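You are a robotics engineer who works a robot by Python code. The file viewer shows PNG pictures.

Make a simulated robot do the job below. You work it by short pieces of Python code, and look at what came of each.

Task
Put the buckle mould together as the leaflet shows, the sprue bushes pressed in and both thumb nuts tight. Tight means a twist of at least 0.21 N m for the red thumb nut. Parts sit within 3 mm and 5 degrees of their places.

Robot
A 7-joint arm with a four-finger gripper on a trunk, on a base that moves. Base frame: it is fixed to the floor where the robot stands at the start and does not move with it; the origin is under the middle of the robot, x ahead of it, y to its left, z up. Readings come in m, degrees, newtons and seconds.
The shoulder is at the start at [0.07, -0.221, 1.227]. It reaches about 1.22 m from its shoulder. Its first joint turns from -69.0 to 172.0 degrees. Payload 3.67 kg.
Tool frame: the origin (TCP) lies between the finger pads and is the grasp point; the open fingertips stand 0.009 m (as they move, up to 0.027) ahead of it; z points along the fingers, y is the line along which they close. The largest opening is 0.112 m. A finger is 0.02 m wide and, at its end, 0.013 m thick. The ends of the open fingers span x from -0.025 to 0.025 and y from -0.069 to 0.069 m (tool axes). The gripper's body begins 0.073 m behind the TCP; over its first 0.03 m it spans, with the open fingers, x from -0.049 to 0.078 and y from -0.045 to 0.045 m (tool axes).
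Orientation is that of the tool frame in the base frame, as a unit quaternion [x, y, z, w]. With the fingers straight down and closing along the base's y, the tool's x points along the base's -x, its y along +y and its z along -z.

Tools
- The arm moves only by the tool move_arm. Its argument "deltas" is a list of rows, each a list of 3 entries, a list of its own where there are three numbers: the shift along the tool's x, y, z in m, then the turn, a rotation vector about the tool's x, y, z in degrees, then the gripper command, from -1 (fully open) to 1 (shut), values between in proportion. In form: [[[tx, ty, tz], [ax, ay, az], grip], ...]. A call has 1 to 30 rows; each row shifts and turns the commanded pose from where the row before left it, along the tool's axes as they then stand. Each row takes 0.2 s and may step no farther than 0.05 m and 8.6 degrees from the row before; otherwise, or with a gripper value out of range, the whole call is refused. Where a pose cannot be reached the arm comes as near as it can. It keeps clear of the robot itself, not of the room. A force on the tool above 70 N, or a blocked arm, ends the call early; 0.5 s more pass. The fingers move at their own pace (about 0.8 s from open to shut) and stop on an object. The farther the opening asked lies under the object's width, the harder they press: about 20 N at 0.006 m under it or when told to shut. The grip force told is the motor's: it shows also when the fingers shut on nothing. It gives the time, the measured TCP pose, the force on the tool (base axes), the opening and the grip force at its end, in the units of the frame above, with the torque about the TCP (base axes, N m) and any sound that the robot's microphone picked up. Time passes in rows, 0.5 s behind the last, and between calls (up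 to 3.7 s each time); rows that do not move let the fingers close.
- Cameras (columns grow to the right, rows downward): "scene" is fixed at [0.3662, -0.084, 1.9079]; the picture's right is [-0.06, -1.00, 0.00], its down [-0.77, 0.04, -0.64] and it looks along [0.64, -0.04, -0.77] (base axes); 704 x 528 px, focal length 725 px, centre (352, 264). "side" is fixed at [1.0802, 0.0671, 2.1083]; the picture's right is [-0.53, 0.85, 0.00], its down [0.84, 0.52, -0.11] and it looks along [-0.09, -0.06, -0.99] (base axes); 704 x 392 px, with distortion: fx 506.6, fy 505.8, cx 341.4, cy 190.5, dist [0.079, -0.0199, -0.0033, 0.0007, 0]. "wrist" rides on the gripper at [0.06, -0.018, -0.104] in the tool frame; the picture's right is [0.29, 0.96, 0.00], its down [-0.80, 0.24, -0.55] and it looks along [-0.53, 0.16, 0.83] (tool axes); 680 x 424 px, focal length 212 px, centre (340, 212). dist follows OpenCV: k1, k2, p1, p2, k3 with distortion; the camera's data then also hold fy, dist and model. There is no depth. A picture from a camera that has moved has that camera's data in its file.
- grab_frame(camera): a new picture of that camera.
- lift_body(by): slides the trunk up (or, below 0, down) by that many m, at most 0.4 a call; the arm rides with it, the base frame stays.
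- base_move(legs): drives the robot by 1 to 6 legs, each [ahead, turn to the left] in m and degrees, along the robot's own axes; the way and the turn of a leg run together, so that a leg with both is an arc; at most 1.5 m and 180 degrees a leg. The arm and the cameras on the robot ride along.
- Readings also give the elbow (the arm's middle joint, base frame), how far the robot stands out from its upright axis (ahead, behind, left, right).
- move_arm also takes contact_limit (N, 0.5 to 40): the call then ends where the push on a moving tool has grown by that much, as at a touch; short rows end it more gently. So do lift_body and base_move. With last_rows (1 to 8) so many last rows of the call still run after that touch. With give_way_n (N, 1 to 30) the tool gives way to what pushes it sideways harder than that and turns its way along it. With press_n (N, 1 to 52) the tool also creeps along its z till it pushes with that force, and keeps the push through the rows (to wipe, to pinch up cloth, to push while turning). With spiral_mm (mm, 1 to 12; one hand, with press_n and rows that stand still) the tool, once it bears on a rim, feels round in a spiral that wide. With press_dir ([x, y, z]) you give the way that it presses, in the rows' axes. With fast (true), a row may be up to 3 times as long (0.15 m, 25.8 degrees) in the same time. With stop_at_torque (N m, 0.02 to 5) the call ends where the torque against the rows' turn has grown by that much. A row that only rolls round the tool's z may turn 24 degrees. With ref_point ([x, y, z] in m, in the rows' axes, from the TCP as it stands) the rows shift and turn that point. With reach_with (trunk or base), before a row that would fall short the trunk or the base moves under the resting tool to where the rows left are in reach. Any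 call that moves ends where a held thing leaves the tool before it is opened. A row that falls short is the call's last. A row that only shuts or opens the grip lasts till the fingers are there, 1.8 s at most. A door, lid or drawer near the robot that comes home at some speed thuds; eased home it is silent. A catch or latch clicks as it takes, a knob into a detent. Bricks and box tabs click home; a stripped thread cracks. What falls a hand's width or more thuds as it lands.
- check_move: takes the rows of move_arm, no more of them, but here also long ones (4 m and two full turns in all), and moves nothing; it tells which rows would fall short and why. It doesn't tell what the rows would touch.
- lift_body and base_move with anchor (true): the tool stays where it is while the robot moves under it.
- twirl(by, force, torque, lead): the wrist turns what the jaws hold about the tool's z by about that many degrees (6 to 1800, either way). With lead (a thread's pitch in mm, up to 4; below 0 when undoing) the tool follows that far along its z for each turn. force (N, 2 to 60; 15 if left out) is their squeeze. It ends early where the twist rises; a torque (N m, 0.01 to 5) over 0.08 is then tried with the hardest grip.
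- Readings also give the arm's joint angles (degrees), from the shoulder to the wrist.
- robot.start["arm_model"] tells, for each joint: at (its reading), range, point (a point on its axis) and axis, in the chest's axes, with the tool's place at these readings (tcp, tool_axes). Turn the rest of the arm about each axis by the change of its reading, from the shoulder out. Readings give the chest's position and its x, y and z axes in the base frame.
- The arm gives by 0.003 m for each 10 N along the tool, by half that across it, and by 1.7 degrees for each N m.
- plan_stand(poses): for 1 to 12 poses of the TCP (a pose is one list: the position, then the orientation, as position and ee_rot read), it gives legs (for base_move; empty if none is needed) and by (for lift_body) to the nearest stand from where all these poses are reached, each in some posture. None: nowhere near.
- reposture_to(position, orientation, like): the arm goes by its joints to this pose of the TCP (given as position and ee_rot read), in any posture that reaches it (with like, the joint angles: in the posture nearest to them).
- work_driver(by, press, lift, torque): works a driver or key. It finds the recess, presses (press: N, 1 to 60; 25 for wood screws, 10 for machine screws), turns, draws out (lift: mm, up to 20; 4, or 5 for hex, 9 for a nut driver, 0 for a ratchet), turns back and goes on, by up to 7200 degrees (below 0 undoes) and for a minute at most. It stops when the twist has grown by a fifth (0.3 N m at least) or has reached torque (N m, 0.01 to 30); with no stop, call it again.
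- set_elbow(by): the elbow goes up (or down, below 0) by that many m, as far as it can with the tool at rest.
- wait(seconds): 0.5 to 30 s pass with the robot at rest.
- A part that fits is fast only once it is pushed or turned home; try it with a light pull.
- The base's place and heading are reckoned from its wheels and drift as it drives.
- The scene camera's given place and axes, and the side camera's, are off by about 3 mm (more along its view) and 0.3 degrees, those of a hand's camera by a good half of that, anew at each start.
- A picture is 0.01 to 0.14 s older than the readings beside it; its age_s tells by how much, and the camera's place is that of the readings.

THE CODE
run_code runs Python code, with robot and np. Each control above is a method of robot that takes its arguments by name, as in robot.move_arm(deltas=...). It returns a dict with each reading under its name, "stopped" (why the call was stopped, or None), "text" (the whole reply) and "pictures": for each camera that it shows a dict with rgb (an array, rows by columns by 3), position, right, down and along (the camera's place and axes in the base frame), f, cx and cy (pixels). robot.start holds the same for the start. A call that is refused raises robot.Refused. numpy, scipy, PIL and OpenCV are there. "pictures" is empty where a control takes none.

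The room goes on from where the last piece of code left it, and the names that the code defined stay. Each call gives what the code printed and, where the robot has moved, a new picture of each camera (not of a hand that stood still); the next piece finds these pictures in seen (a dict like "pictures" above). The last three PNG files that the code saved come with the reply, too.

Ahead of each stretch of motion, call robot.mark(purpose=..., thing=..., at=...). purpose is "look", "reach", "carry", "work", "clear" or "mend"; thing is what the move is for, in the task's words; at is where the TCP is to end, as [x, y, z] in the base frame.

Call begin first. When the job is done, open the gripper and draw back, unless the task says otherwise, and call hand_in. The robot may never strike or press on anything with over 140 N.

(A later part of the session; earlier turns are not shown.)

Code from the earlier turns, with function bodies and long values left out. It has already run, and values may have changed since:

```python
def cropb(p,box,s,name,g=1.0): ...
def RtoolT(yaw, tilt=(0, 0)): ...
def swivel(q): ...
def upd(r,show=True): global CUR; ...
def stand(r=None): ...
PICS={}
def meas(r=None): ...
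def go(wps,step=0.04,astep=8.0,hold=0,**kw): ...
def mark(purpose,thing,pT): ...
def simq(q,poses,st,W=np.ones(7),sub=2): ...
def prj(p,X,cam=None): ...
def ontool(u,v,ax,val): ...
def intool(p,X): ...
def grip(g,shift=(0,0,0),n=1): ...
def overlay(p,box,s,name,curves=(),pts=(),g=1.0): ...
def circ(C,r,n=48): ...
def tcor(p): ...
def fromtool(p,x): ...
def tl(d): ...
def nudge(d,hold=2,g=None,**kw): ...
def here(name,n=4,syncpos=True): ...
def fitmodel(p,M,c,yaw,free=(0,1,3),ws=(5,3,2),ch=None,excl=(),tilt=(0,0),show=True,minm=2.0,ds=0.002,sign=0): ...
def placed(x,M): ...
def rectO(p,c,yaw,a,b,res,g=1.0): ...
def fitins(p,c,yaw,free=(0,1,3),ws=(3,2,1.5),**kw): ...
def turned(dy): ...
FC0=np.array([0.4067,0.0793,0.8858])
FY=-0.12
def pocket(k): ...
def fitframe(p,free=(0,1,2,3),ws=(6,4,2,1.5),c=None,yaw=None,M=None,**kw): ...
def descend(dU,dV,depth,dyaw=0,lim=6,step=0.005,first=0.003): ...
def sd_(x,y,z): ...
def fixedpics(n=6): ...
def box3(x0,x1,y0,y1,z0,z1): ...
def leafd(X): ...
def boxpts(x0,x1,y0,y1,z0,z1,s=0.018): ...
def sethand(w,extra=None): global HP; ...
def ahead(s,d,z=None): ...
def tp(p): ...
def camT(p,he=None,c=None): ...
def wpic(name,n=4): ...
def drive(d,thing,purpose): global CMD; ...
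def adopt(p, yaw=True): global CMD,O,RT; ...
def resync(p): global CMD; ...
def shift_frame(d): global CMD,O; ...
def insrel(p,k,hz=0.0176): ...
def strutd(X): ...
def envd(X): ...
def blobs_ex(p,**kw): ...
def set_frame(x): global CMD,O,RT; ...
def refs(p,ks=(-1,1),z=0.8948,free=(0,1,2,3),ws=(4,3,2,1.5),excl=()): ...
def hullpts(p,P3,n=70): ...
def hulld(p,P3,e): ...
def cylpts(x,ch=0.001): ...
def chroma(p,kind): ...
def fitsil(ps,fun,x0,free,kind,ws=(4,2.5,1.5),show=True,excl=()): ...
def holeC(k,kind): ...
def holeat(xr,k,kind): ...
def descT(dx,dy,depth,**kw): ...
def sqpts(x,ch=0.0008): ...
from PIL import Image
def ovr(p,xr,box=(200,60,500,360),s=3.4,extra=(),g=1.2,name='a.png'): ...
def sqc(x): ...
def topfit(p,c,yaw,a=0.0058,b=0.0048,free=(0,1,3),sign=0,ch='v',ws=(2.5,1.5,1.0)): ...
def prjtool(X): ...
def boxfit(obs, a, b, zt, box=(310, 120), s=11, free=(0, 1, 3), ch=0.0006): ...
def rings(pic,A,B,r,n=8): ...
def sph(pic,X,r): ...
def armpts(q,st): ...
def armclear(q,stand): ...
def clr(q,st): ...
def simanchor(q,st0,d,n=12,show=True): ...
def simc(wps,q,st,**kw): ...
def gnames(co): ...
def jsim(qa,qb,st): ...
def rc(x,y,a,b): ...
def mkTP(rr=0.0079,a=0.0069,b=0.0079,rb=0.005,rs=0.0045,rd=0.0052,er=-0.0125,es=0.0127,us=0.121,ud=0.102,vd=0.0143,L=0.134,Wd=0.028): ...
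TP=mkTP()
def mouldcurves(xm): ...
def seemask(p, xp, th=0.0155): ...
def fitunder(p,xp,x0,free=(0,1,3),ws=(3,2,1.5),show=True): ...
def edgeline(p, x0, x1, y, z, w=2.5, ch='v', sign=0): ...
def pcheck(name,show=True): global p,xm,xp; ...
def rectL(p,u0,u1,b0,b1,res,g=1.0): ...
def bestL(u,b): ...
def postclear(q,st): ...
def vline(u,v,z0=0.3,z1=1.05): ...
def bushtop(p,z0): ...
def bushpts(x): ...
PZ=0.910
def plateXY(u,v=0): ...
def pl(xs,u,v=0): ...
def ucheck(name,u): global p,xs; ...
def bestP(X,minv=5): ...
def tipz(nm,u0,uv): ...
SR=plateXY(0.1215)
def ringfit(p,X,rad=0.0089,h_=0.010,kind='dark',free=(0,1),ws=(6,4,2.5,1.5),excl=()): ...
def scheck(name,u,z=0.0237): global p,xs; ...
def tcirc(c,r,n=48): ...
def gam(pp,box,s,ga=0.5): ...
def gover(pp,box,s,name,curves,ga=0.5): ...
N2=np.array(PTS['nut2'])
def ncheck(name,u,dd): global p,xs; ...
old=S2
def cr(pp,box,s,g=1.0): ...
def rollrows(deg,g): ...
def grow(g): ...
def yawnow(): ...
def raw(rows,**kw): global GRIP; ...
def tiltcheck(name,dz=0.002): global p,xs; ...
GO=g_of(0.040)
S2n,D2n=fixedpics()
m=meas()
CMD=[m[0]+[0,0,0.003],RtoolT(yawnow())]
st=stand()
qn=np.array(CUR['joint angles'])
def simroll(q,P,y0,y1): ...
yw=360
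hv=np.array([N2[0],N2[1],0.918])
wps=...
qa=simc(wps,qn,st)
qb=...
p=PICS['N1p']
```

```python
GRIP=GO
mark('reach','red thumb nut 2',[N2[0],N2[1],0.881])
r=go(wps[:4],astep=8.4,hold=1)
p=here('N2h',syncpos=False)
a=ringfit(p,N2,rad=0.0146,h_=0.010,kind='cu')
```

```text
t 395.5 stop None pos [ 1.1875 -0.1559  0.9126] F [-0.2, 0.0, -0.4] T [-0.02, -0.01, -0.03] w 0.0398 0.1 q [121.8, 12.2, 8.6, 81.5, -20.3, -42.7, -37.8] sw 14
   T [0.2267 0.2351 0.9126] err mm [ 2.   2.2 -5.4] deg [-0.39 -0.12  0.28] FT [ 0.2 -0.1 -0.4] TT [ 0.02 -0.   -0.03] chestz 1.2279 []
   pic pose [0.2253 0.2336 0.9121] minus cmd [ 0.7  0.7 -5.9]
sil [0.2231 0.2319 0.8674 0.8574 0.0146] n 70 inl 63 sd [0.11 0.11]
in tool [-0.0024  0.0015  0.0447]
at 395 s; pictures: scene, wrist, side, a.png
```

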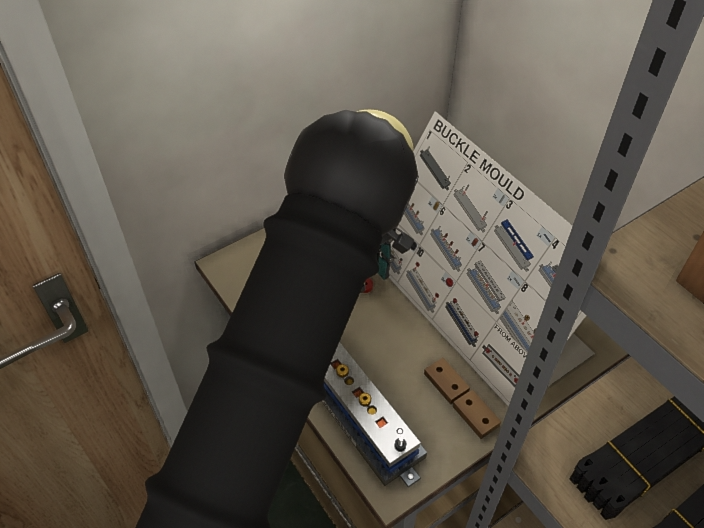

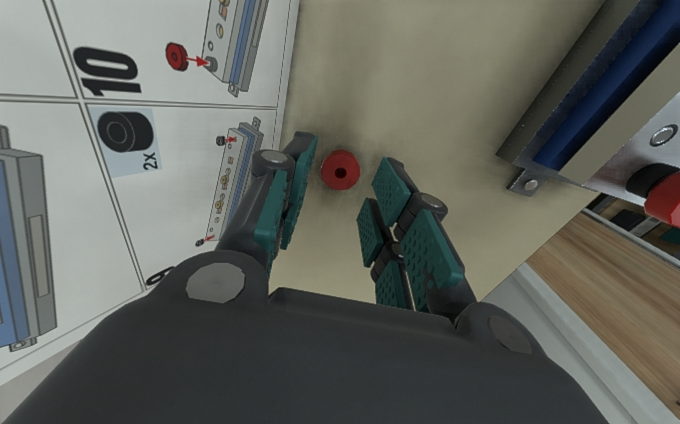

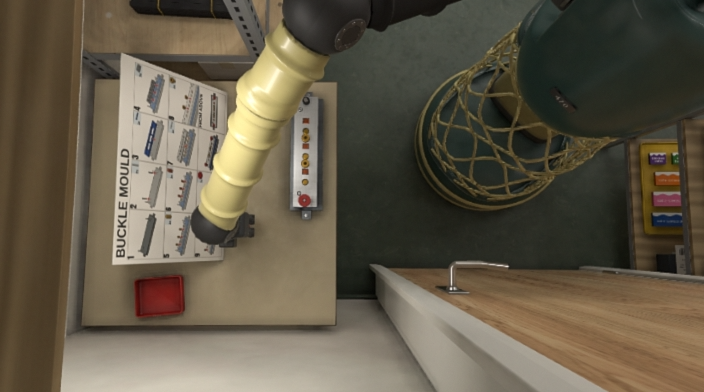

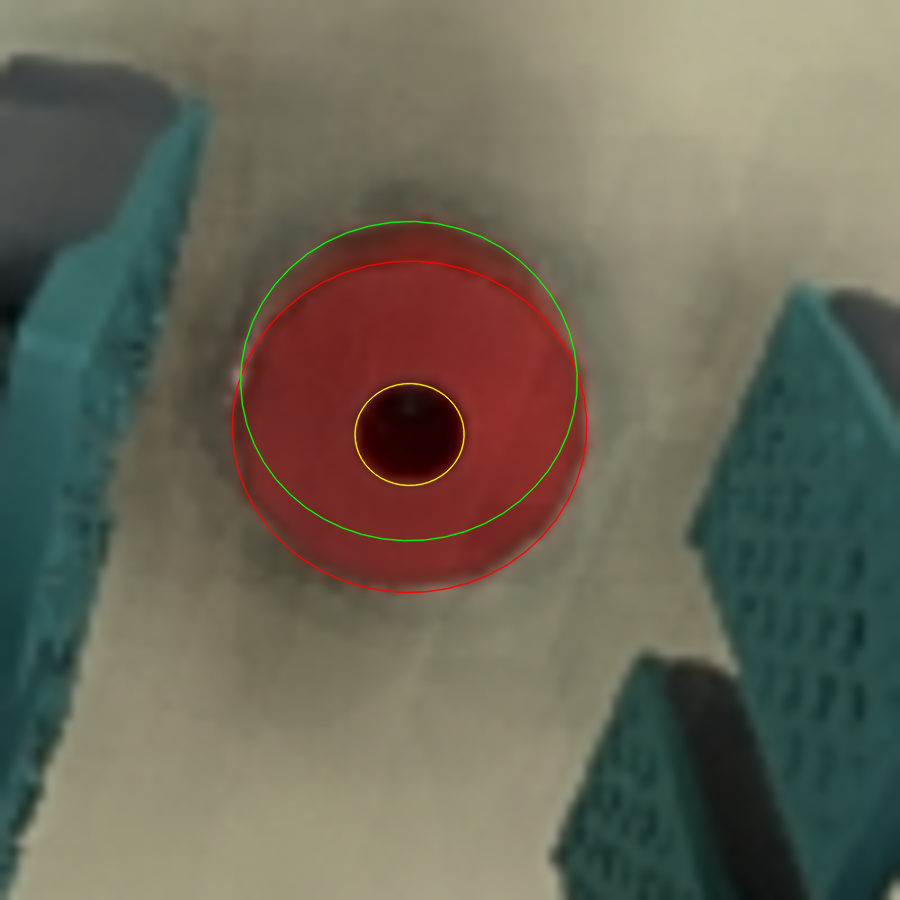

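```python
r=go([(tl([-0.0021,0.0007,0.016]),),(tl([-0.0021,0.0007,0.0305]),)],step=0.018,hold=1)
p=here('N2g',syncpos=False)
a=ringfit(p,fromtool(p,[0,0,0.0138]),rad=0.0146,h_=0.010,kind='cu',free=(0,1))
print(fromtool(p,a), intool(p,N2))
```

```text
t 396.5 stop None pos [ 1.188  -0.1527  0.8835] F [0.1, -0.1, 0.0] T [0.01, 0.0, 0.0] w 0.0398 0.1 q [119.4, 11.8, 8.6, 80.9, -20.4, -40.9, -37.7] sw 13
   T [0.2245 0.2327 0.8835] err mm [ 2.   0.5 -4. ] deg [-0.36 -0.01  0.28] FT [-0.   0.1  0. ] TT [-0.01  0.01  0.  ] chestz 1.2278 []
   pic pose [0.224  0.2314 0.8834] minus cmd [ 1.4 -0.8 -4.1]
sil [0.2241 0.2317 0.8696 0.8596 0.0146] n 70 inl 51 sd [0.1  0.09]
in tool [ 0.0002 -0.0004  0.0138]
[0.2241 0.2317 0.8696] [ 0.0007 -0.0016  0.016 ]
at 397 s; pictures: scene, wrist, side, a.png
```

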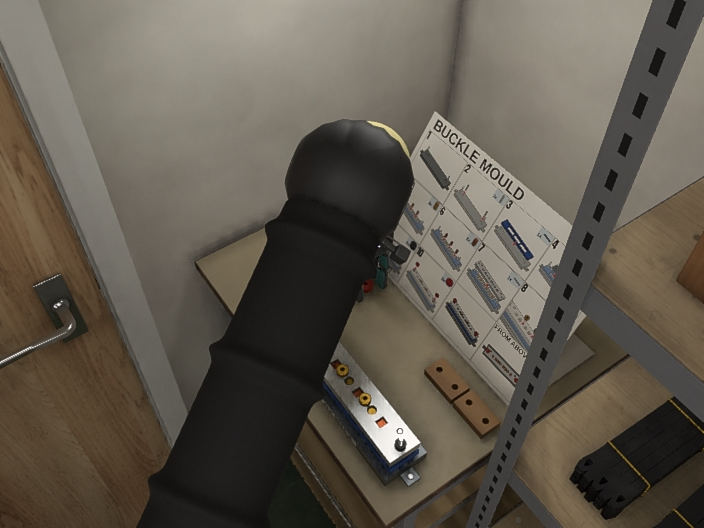

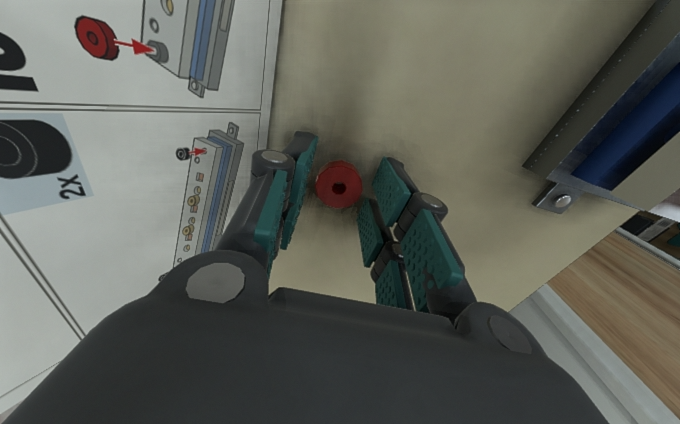

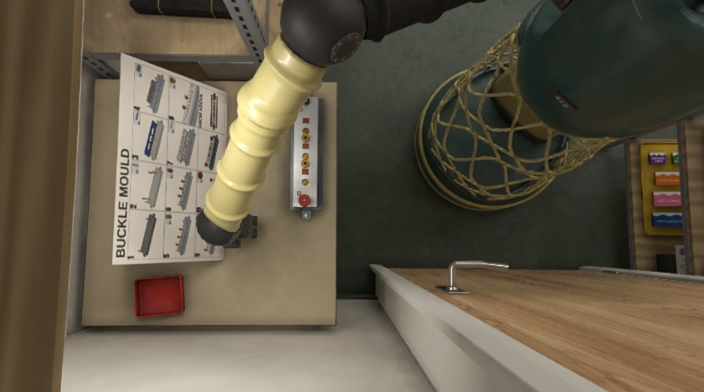

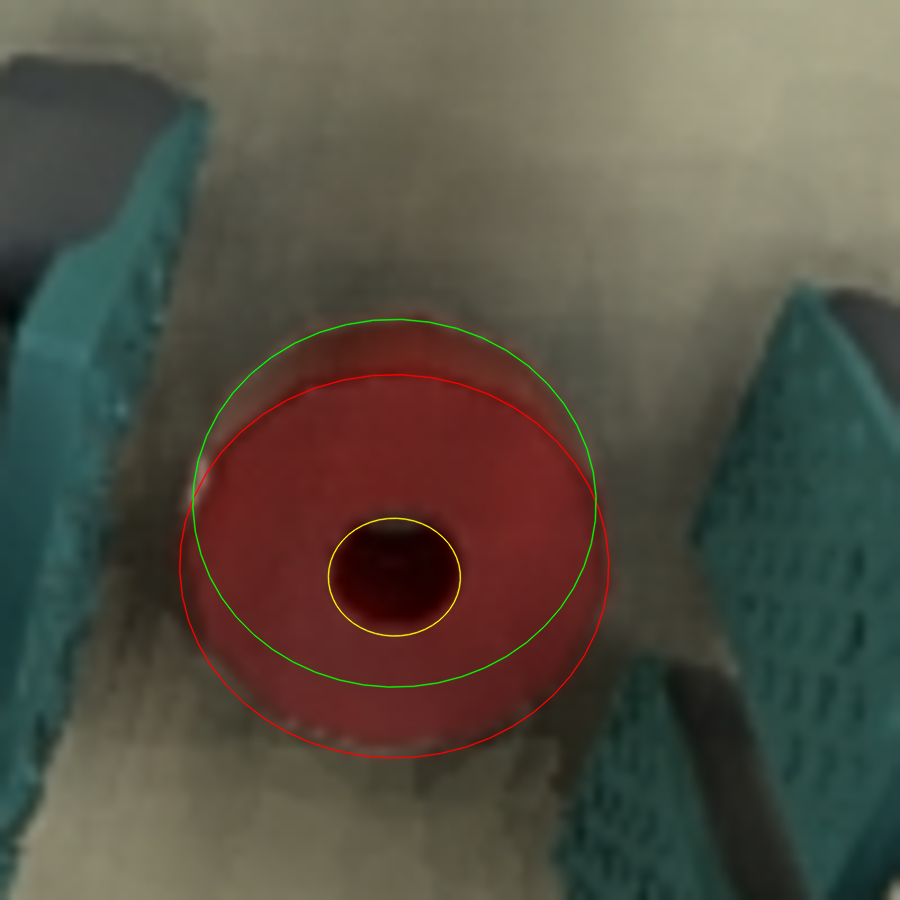

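```python
r=grip(1.0,(-0.0003,-0.0008,0.0018),n=2)
p=here('N2c',syncpos=False)
a=ringfit(p,fromtool(p,[0,0,0.014]),rad=0.0146,h_=0.010,kind='cu',free=(0,1))
gover(p,(305,150,375,220),13,'b.png',[circ([0.0004,0.0008,0.0135],0.0146),circ([0.0004,0.0008,0.0135],0.0042),circ([0.0004,0.0008,0.0235],0.0146)],0.6);
```

```text
t 397.2 stop None pos [ 1.1881 -0.1521  0.8823] F [-0.6, -0.3, 2.5] T [0.01, 0.0, 0.05] w 0.0276 19.5 q [119.3, 11.9, 8.6, 80.7, -20.4, -41.0, -37.8] sw 13
   T [0.2241 0.2323 0.8823] err mm [ 1.9 -0.7 -3.4] deg [-0.39 -0.12  0.28] FT [ 0.7 -0.1  2.5] TT [-0.01  0.01  0.05] chestz 1.2278 ['mean force: [-0.55, -0.01, 1.6]']
   pic pose [0.2243 0.2323 0.8831] minus cmd [ 2.  -0.7 -2.6]
sil [0.2237 0.2322 0.8691 0.8591 0.0146] n 70 inl 51 sd [0.09 0.09]
in tool [-0.0006  0.      0.014 ]
at 397 s; pictures: scene, wrist, side, a.png, b.png
```

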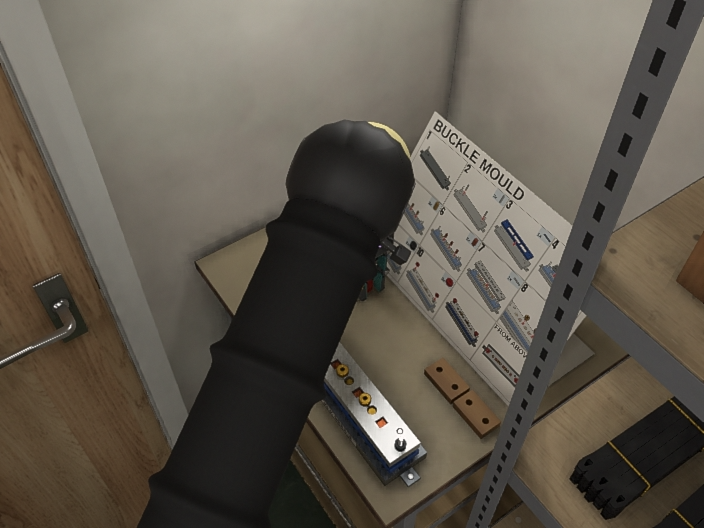

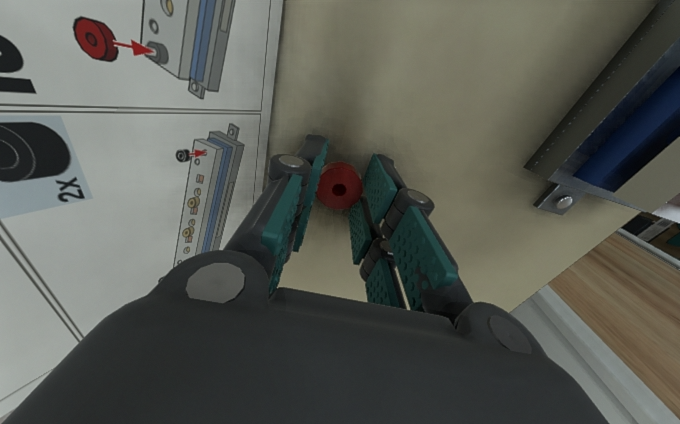

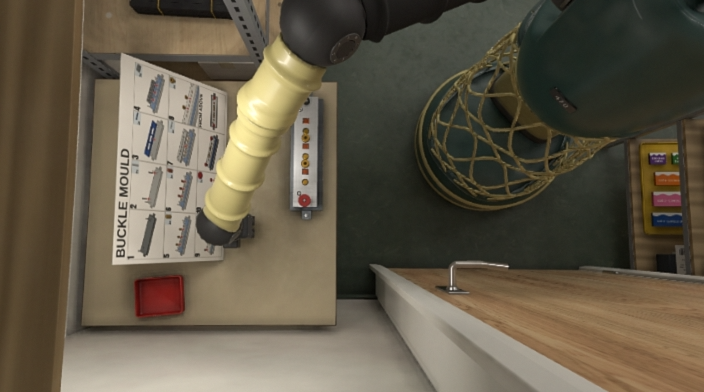

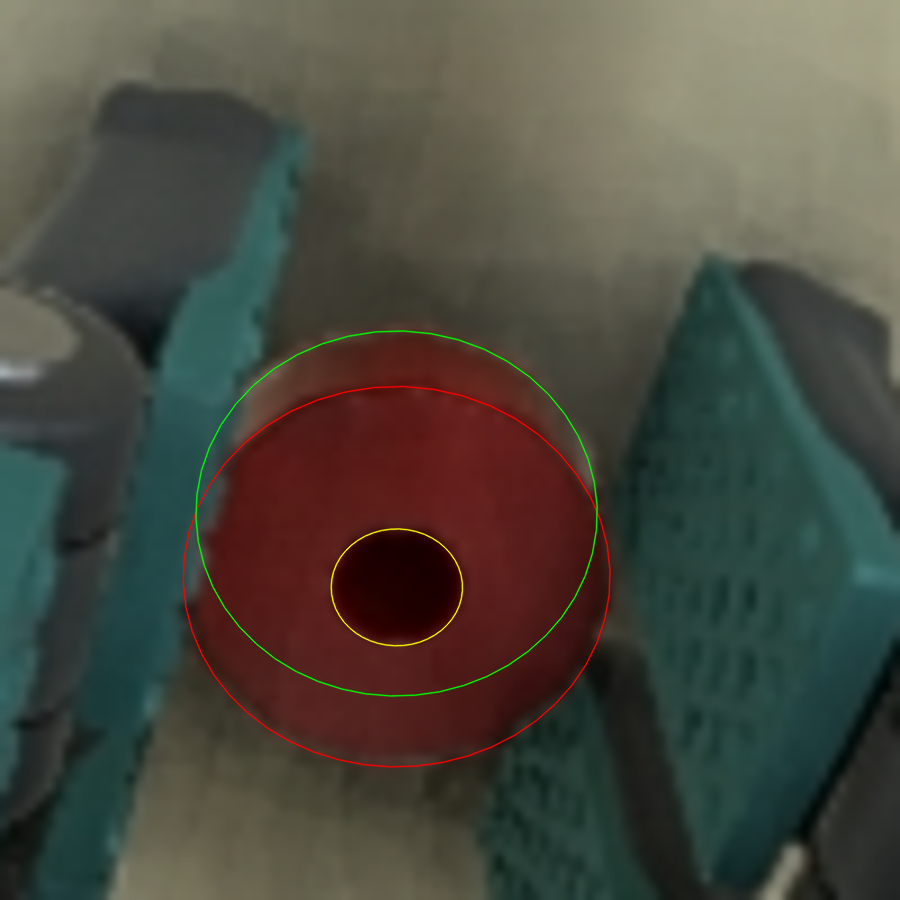

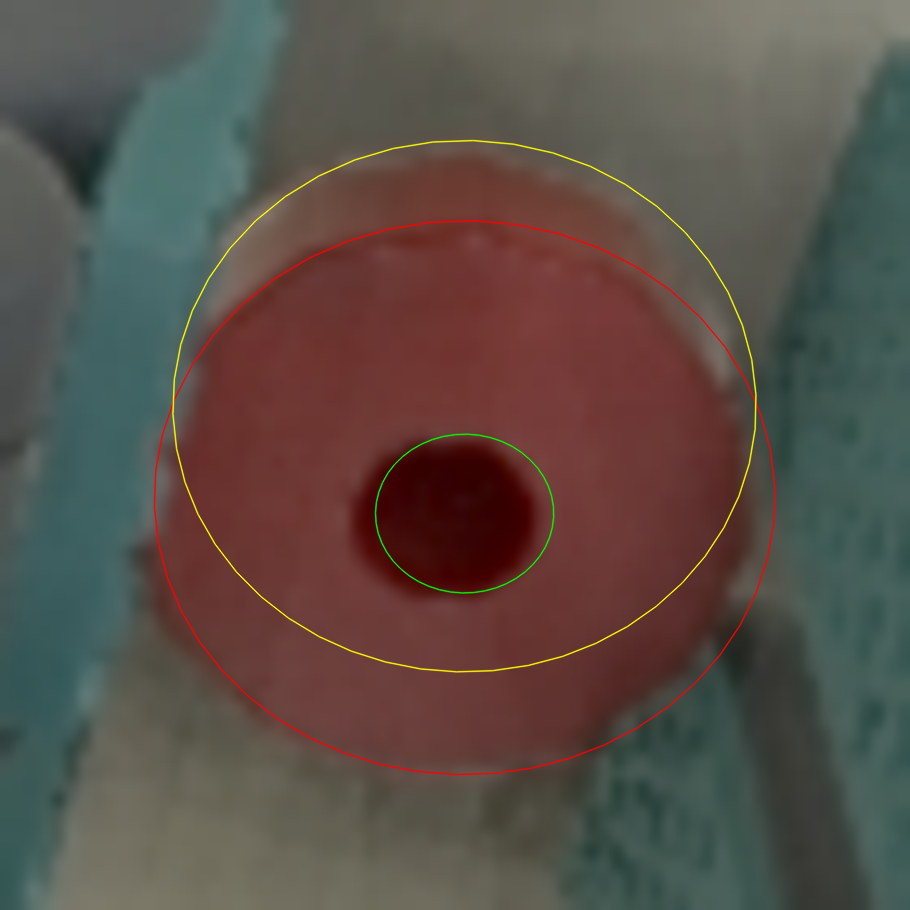

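```python
dR=np.array([0.0004,0.0004,0]); NB=0.0295
t1=SR+dR+[0,0,0.0237+NB+0.012]; c0=CMD[0].copy()
mark('carry','red thumb nut 2',t1)
r=go([(c0+[0.003,-0.004,0.04],None),(c0+[0.06,-0.035,0.094],RtoolT(348)),(t1+[-0.035,0.017,0.004],RtoolT(306)),(t1,RtoolT(300))],step=0.045,hold=1)
h=ncheck('N2p',0.1215,dR)
gover(p,(305,140,375,220),12,'c.png',[circ([-0.0006,0.0,0.014],0.0146),circ([-0.0006,0.0,0.014],0.0042),circ([-0.0006,0.0,0.024],0.0146),circ([-0.0006,0.0,0.029],0.0042)],0.6);
```

```text
t 399.8 stop None pos [ 0.8498 -0.1895  0.9731] F [0.0, 0.3, 0.1] T [-0.01, -0.02, -0.01] w 0.0276 19.8 q [147.7, 11.9, -16.4, 127.2, -3.8, -19.1, -3.6] sw 1
   T [0.529  0.0809 0.9731] err mm [ 0.4  1.5 -2.1] deg [-0.26 -0.56  0.11] FT [-0.2 -0.3  0.1] TT [ 0.02  0.01 -0.01] chestz 1.2279 []
   pic pose [0.5302 0.0801 0.973 ] minus cmd [ 1.6  0.6 -2.2]
fit [0.4083 0.0793 0.9158] yaw -0.06 tilt [0. 0.] inl 472/850 rms 0.31 sd [0.11 0.04 0.16 0.44]
stud foot [0.     0.0005 0.0573] tip [0.0002 0.0004 0.0336]
at 400 s; pictures: scene, wrist, side, b.png, a.png, c.png
```

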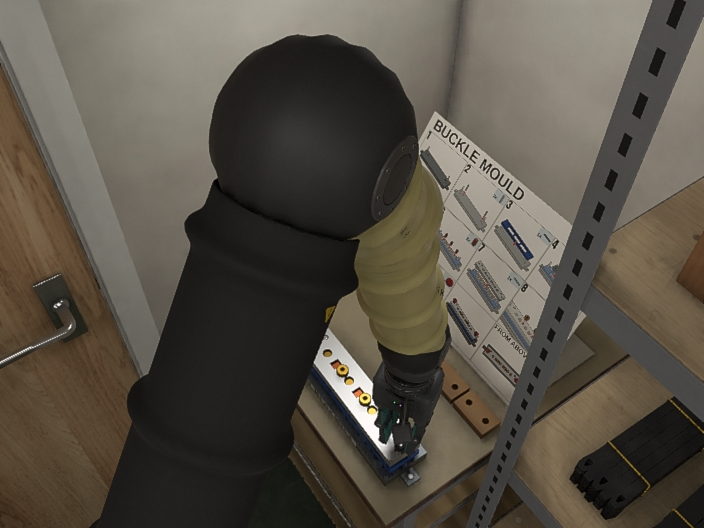

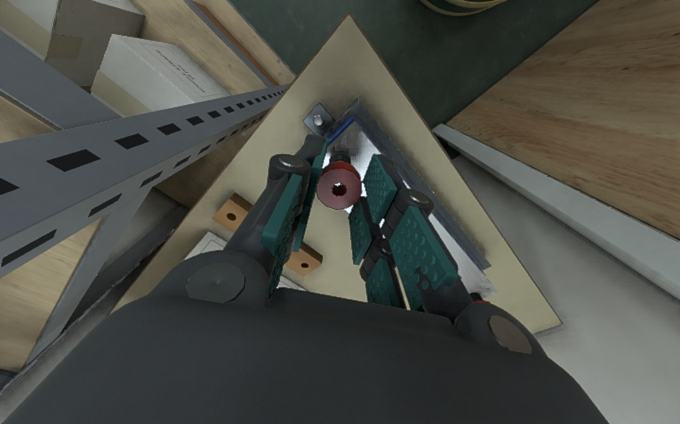

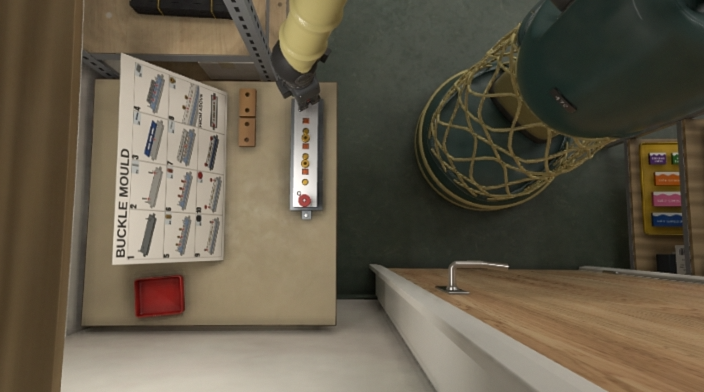

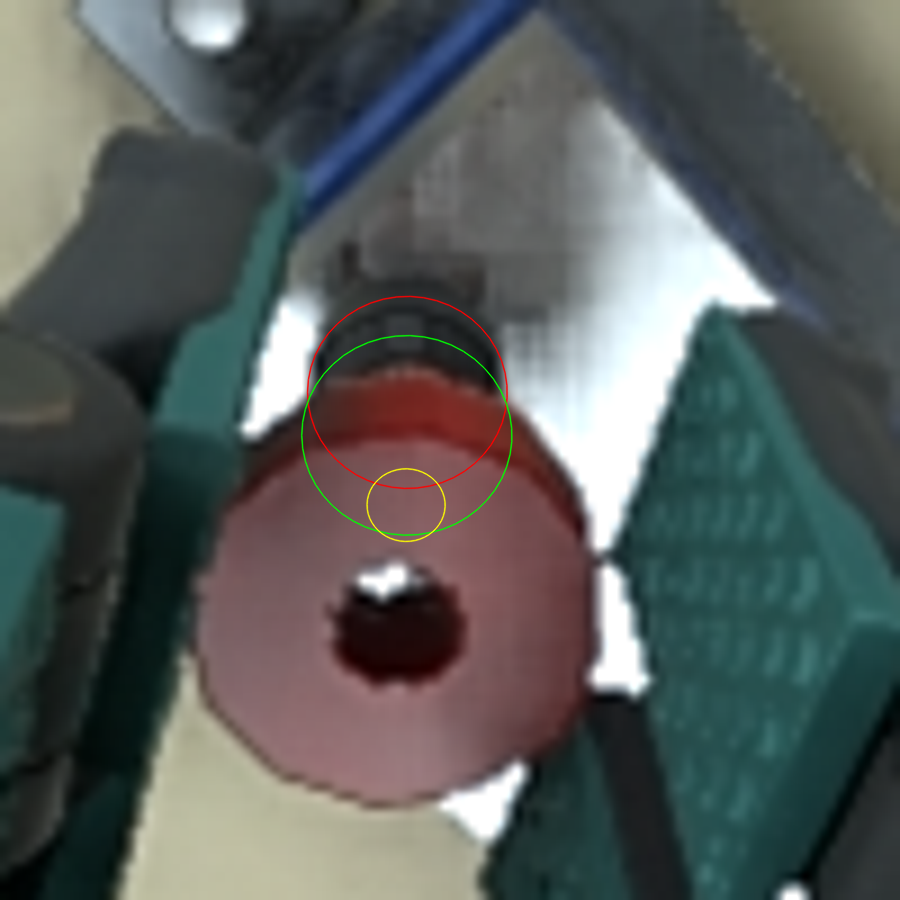

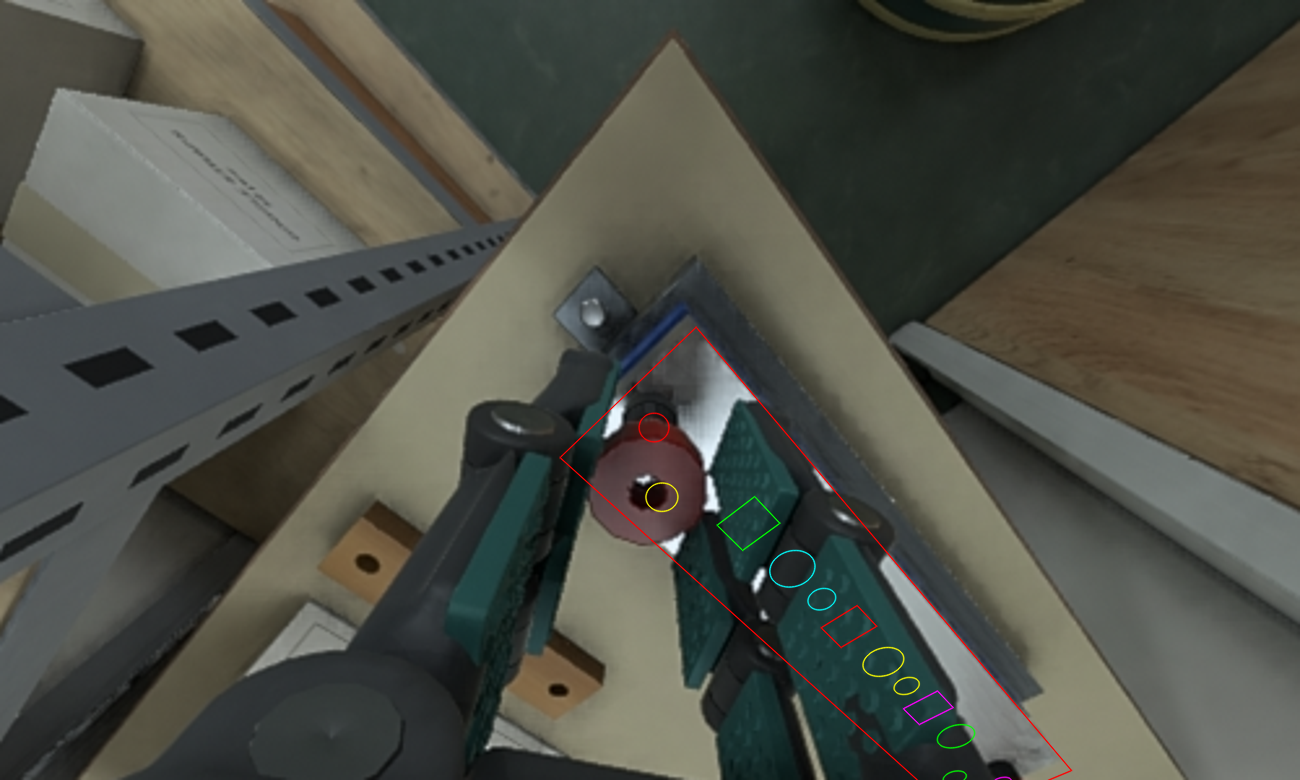

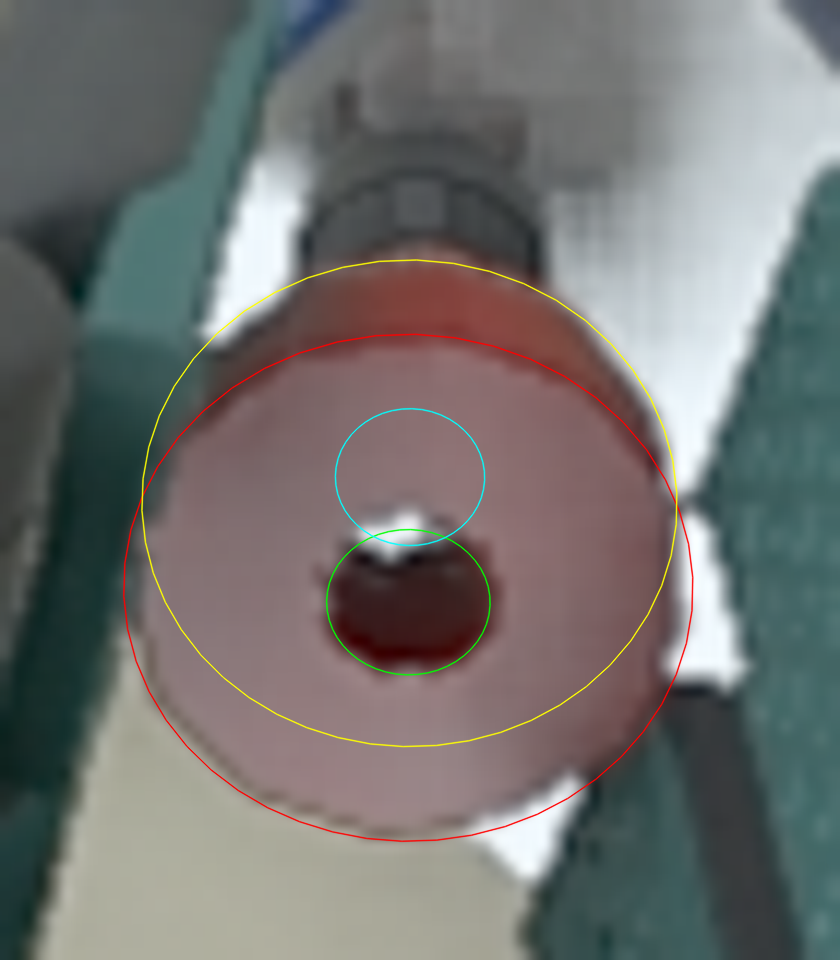

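```python
xs=fitmodel(p,[TP[0]],np.array([FC0[0],FC0[1],PZ]),FY,free=(0,1),ws=(3,2,1.5),ch=None,ds=0.001); B=pl(xs,0.1215)+dR; print('plate, z fixed',intool(p,B).round(4))
from scipy.ndimage import map_coordinates
L=p['rgbf'].mean(2)
for v in range(148,163): print(v,L[v,326:354].astype(int))
hs=intool(p,B)
gover(p,(315,135,365,175),18,'a.png',[circ([hs[0],hs[1],hs[2]-0.01],0.00875),circ(hs,0.00875),circ([hs[0],hs[1],hs[2]-0.01],0.0045)],0.5)
overlay(p,(280,90,440,250),6,'b.png',placed(xs,[TP[0]]),g=1.4)
pp=PICS['N1p']; h1=np.array([-0.0015,0.0002,0.0598])
gover(pp,(315,135,365,175),18,'c.png',[circ(h1-[0,0,0.01],0.00875),circ(h1,0.00875)],0.5);
```

```text
fit [0.407  0.0797 0.91  ] yaw -0.12 tilt [0. 0.] inl 312/502 rms 0.27 sd [0.11 0.04]
plate, z fixed [-0.0009  0.0015  0.063 ]
148 [39 72 77 70 67 56 48 26 34 61 55 51 48 46 44 48 48 50 49 50 50 51 55 62 64 64 64 64]
149 [38 76 74 68 61 50 47 30 35 62 59 51 48 45 46 47 47 50 51 49 50 48 49 59 60 63 64 64]
150 [43 83 74 69 68 49 46 32 33 43 53 50 43 41 41 36 40 45 47 41 41 40 40 62 62 64 63 64]
151 [49 86 87 74 66 46 43 37 42 36 36 34 30 29 29 28 30 29 35 39 38 34 38 63 61 65 63 65]
152 [ 69 104 110  97  82  50  43  45  40  36  35  33  32  32  32  32  32  31  31  33  39  32  37  60  57  62  63  65]
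153 [130 139 138 124  92  66  50  42  40  39  38  36  33  33  33  33  36  36  35  33  32  29  42  58  54  59  61  62]
154 [189 170 159 147 114  70  48  43  41  40  33  28  25  25  25  24  28  34  35  35  34  35  48  56  53  54  53  53]
155 [202 193 183 163 121  63  46  43  31  26  23  29  40  41  40  35  22  19  22  26  34  34  38  52  56  60  56  55]
156 [220 214 213 187  94  46  40  31  27  37  33  32  41  40  40  38  26  28  28  20  22  31  35  39  62  90  82  76]
157 [238 234 239 219 101  34  27  38  36  37  33  30  41  40  39  40  25  27  29  26  22  19  30  39  67  90  84  78]
158 [242 241 236 171  73  23  33  38  35  34  32  30  38  40  40  38  25  26  29  27  28  21  18  33  58  93  96  87]
159 [241 242 232 114  27  30  36  37  35  33  31  28  22  25  27  24  20  24  27  25  27  24  20  17  53 107  99  91]
160 [241 242 232 102  16  33  36  37  33  28  23  27  36  39  45  35  28  22  22  23  23  23  24  11  53 118 116 110]
161 [241 242 233 102  25  36  39  36  32  28  41  47  63  54  65  59  61  50  29  21  23  21  21  12  49 121 125 119]
162 [240 242 227 100  33  48  52  53  49  52  50  46  50  45  48  46  49  56  54  36  39  32  24  12  47 120 136 136]
at 400 s; pictures: a.png, b.png, c.png
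```

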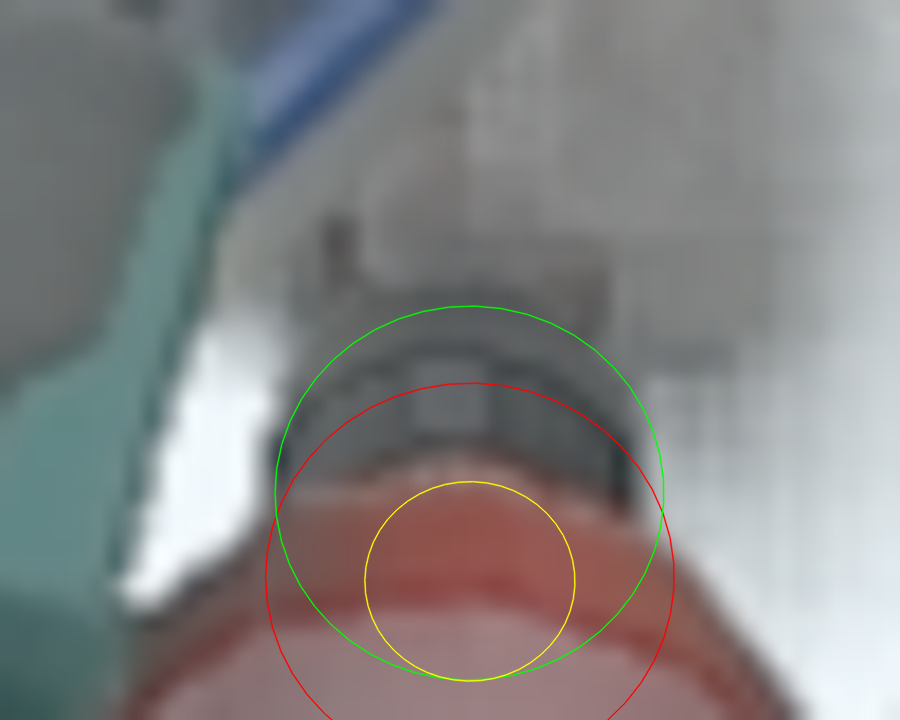

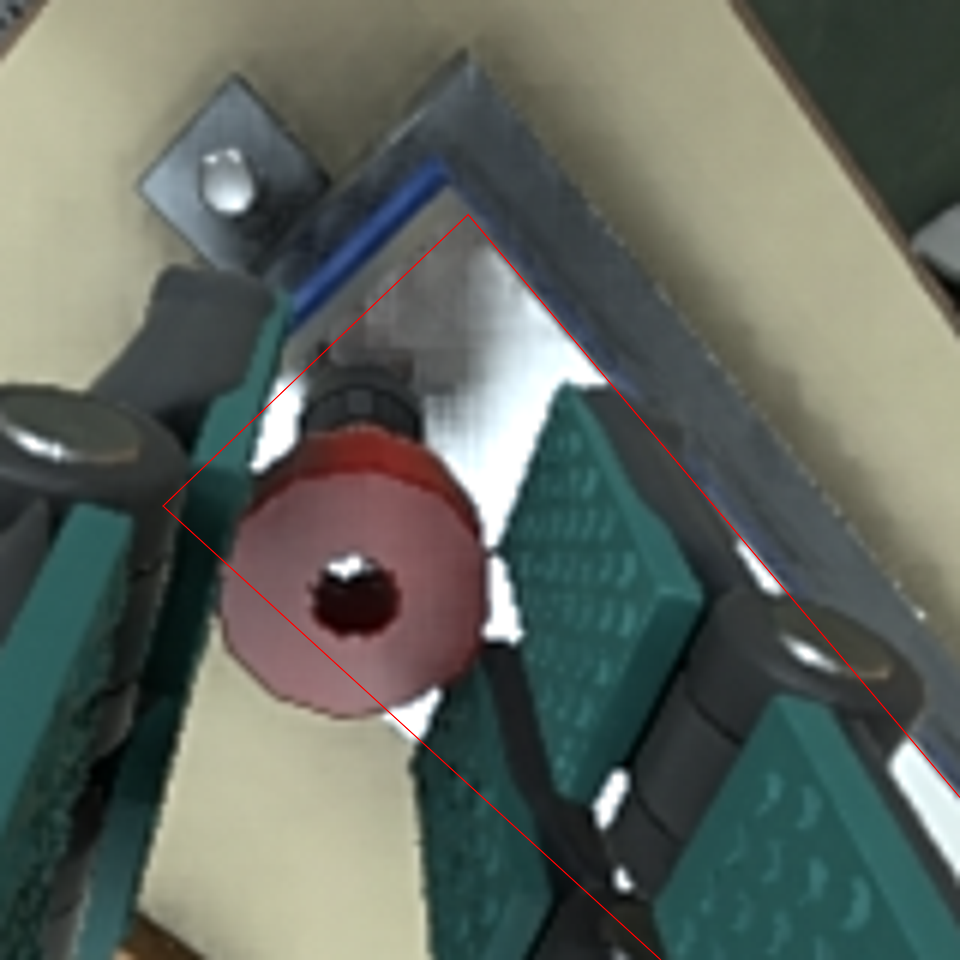

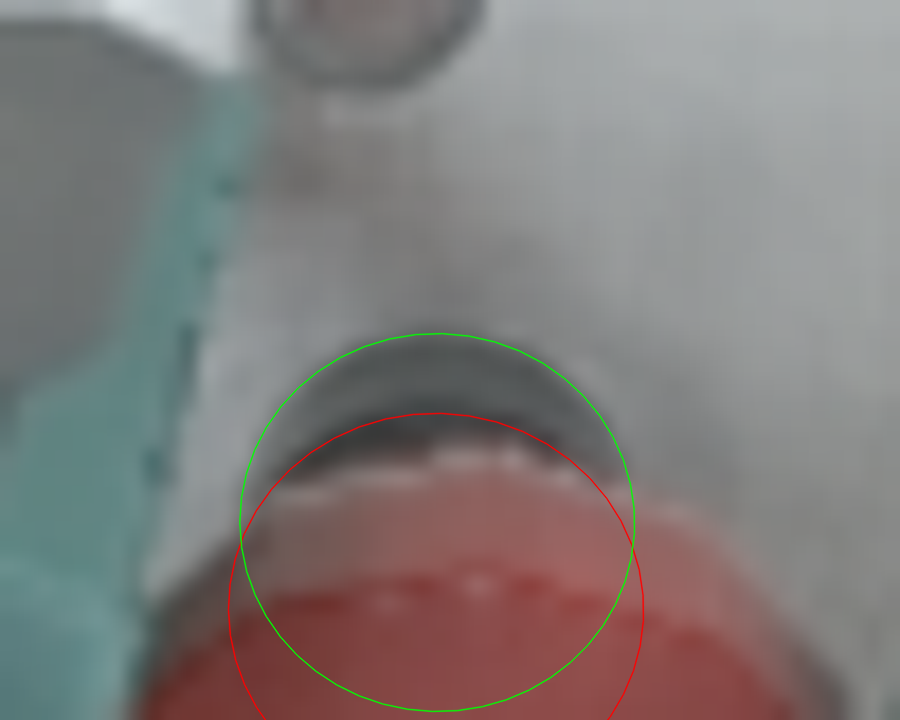

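```python
mark('carry','red thumb nut 2',SR+dR+[0,0,0.043])
r=descT(0.0007,0.0002,0.024,lim=4,first=0.003,step=0.003)
p=here('N2i',syncpos=False)
xs=fitmodel(p,[TP[0]],np.array([FC0[0],FC0[1],PZ]),FY,free=(0,1),ws=(3,2,1.5),ch=None,ds=0.001); B=pl(xs,0.1215)+dR; print('plate, z fixed',intool(p,B).round(4))
gover(p,(305,140,375,220),12,'a.png',[circ([-0.0006,0.0,0.014],0.0146),circ([-0.0006,0.0,0.014],0.0042)],0.6);
```

```text
t 402.1 stop stopped in row 9: the force on the tool changed by as much as was asked; the commanded pose now lies on the row's line, as far along as the tool got pos [ 0.8495 -0.188   0.9558] F [2.9, 1.9, -1.6] T [0.05, -0.09, 0.02] w 0.0276 19.6 q [145.8, 12.5, -16.0, 127.2, -3.8, -17.0, -3.7] sw 1
   T [0.5284 0.0795 0.9558] err mm [-0.3  0.8  4.6] deg [-0.17 -0.32 -0.  ] FT [-3.5 -0.  -1.6] TT [0.01 0.1  0.02] chestz 1.2278 []
   went down 17.3 mm
   pic pose [0.5301 0.0782 0.954 ] minus cmd [ 1.3 -0.6 -3.9]
fit [0.4084 0.0786 0.91  ] yaw -0.12 tilt [0. 0.] inl 299/478 rms 0.26 sd [0.07 0.03]
plate, z fixed [-0.0007 -0.0003  0.044 ]
at 402 s; pictures: scene, wrist, side, a.png
```

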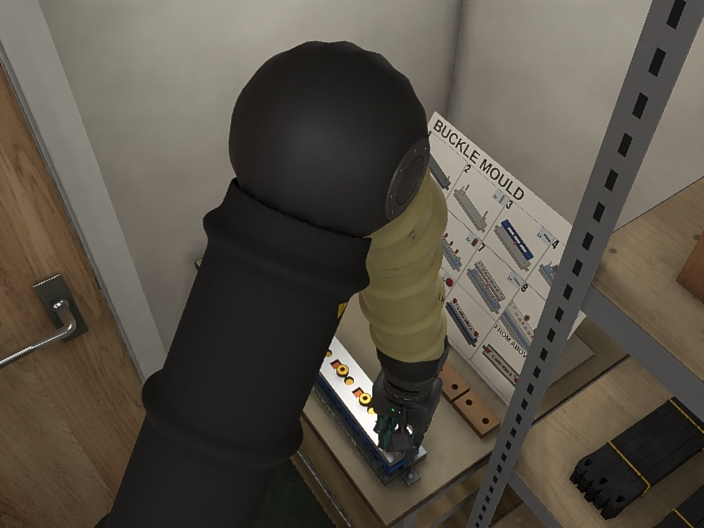

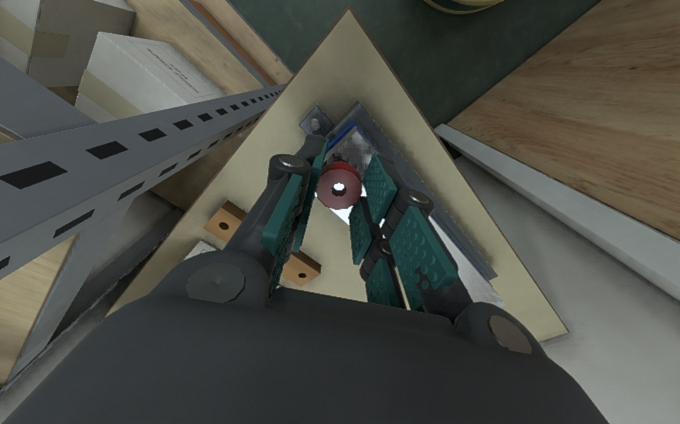

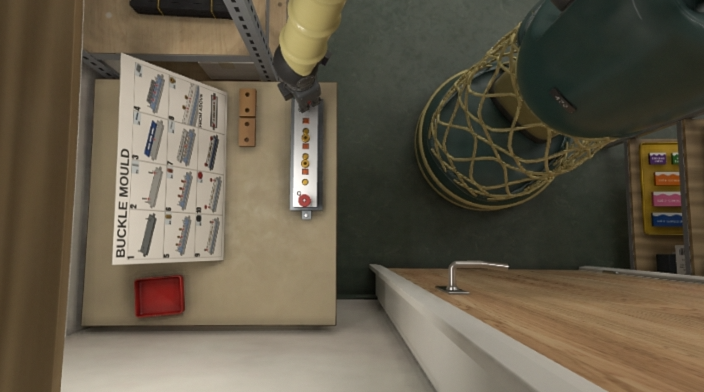

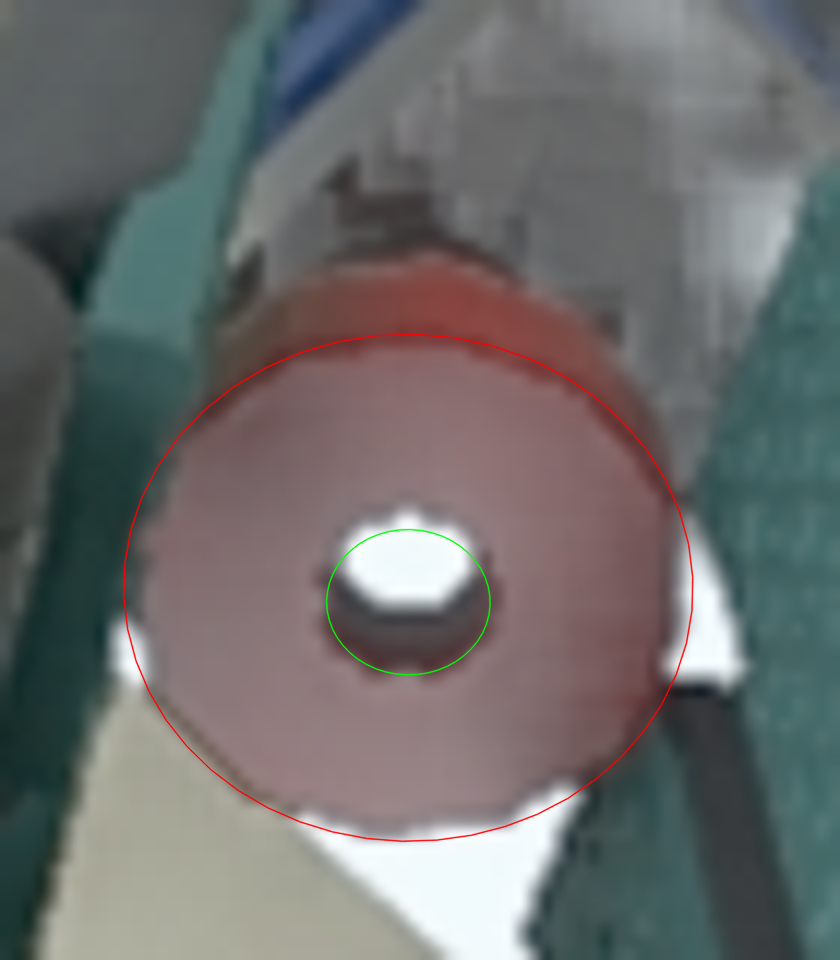

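```python
mark('work','red thumb nut 2',meas()[0]-[0,0,0.005])
r=nudge(CMD[1].T@np.array([-0.0005,0.0006,-0.0006]),hold=0)
r=upd(robot.twirl(by=1800,force=15,torque=0.28,lead=1.25)); print(r['text'])
print(meas()[0].round(4), yawnow(), postclear(np.array(r['joint angles']),stand()))
tiltcheck('N2t',0.0)
gover(p,(305,140,375,220),12,'b.png',[circ([0.0003,0.0005,0.013],0.0146),circ([0.0003,0.0005,0.013],0.0042)],0.6);
```

```text
t 402.4 stop None pos [ 0.8495 -0.188   0.9557] F [3.9, 0.8, 1.0] T [0.04, -0.08, -0.02] w 0.0276 20.2 q [145.8, 12.5, -16.0, 127.2, -3.7, -16.9, -3.7] sw 1
   T [0.5284 0.0795 0.9557] err mm [ 0.2  0.2 -1.6] deg [-0.09 -0.24 -0.  ] FT [-3.7  1.4  1. ] TT [ 0.01  0.09 -0.02] chestz 1.2279 []
t 460.9 stop None pos [ 0.8493 -0.1873  0.9519] F [0.9, -0.4, 0.2] T [-0.01, -0.01, 0.0] w 0.0424 0.1 q [135.7, -9.7, -30.6, 127.2, 63.3, -31.9, 127.1] sw -28
time_s: 460.9
position: [0.8493, -0.1873, 0.9519]
ee_rot: [0.945, -0.326, 0.0, -0.008]
force: [0.9, -0.4, 0.2]
mean force: [0.14, -0.73, -0.29]
ft_torque: [-0.01, -0.01, 0.0]
gripper_width: 0.0424
finger_force: 0.1
joint angles: [135.7, -9.7, -30.6, 127.2, 63.3, -31.9, 127.1]
elbow: [0.8188, 0.0714, 1.5761]
trunk travel left (down, up): [-0.676, 0.164]
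robot x, y, heading: [0.4204, 0.3329, -14.6]
stands out: [0.634, 0.28, 0.3, 0.463]
chest position: [0.4182, 0.3301, 1.2281]
chest axes: [[0.9688, -0.2477, -0.0001], [0.2477, 0.9688, 0.0004], [0.0, -0.0004, 1.0]]
fingers rolled: 1091.0
strokes: 7
[0.5282 0.0788 0.9519] 109.22643858214273 (59, 66)
   pic pose [0.529  0.08   0.9521] minus cmd [ 0.7  0.6 -5.2]
fit [0.4079 0.0802 0.9109] yaw 0.02 tilt [-0.47 -0.16] inl 562/657 rms 0.23 sd [0.04 0.03 0.08 0.54 2.41 1.28]
ends [0.2739 0.0802 0.9105] [0.5419 0.0803 0.9112] right-left mm 0.8
at 461 s; pictures: scene, wrist, side, a.png, b.png
```

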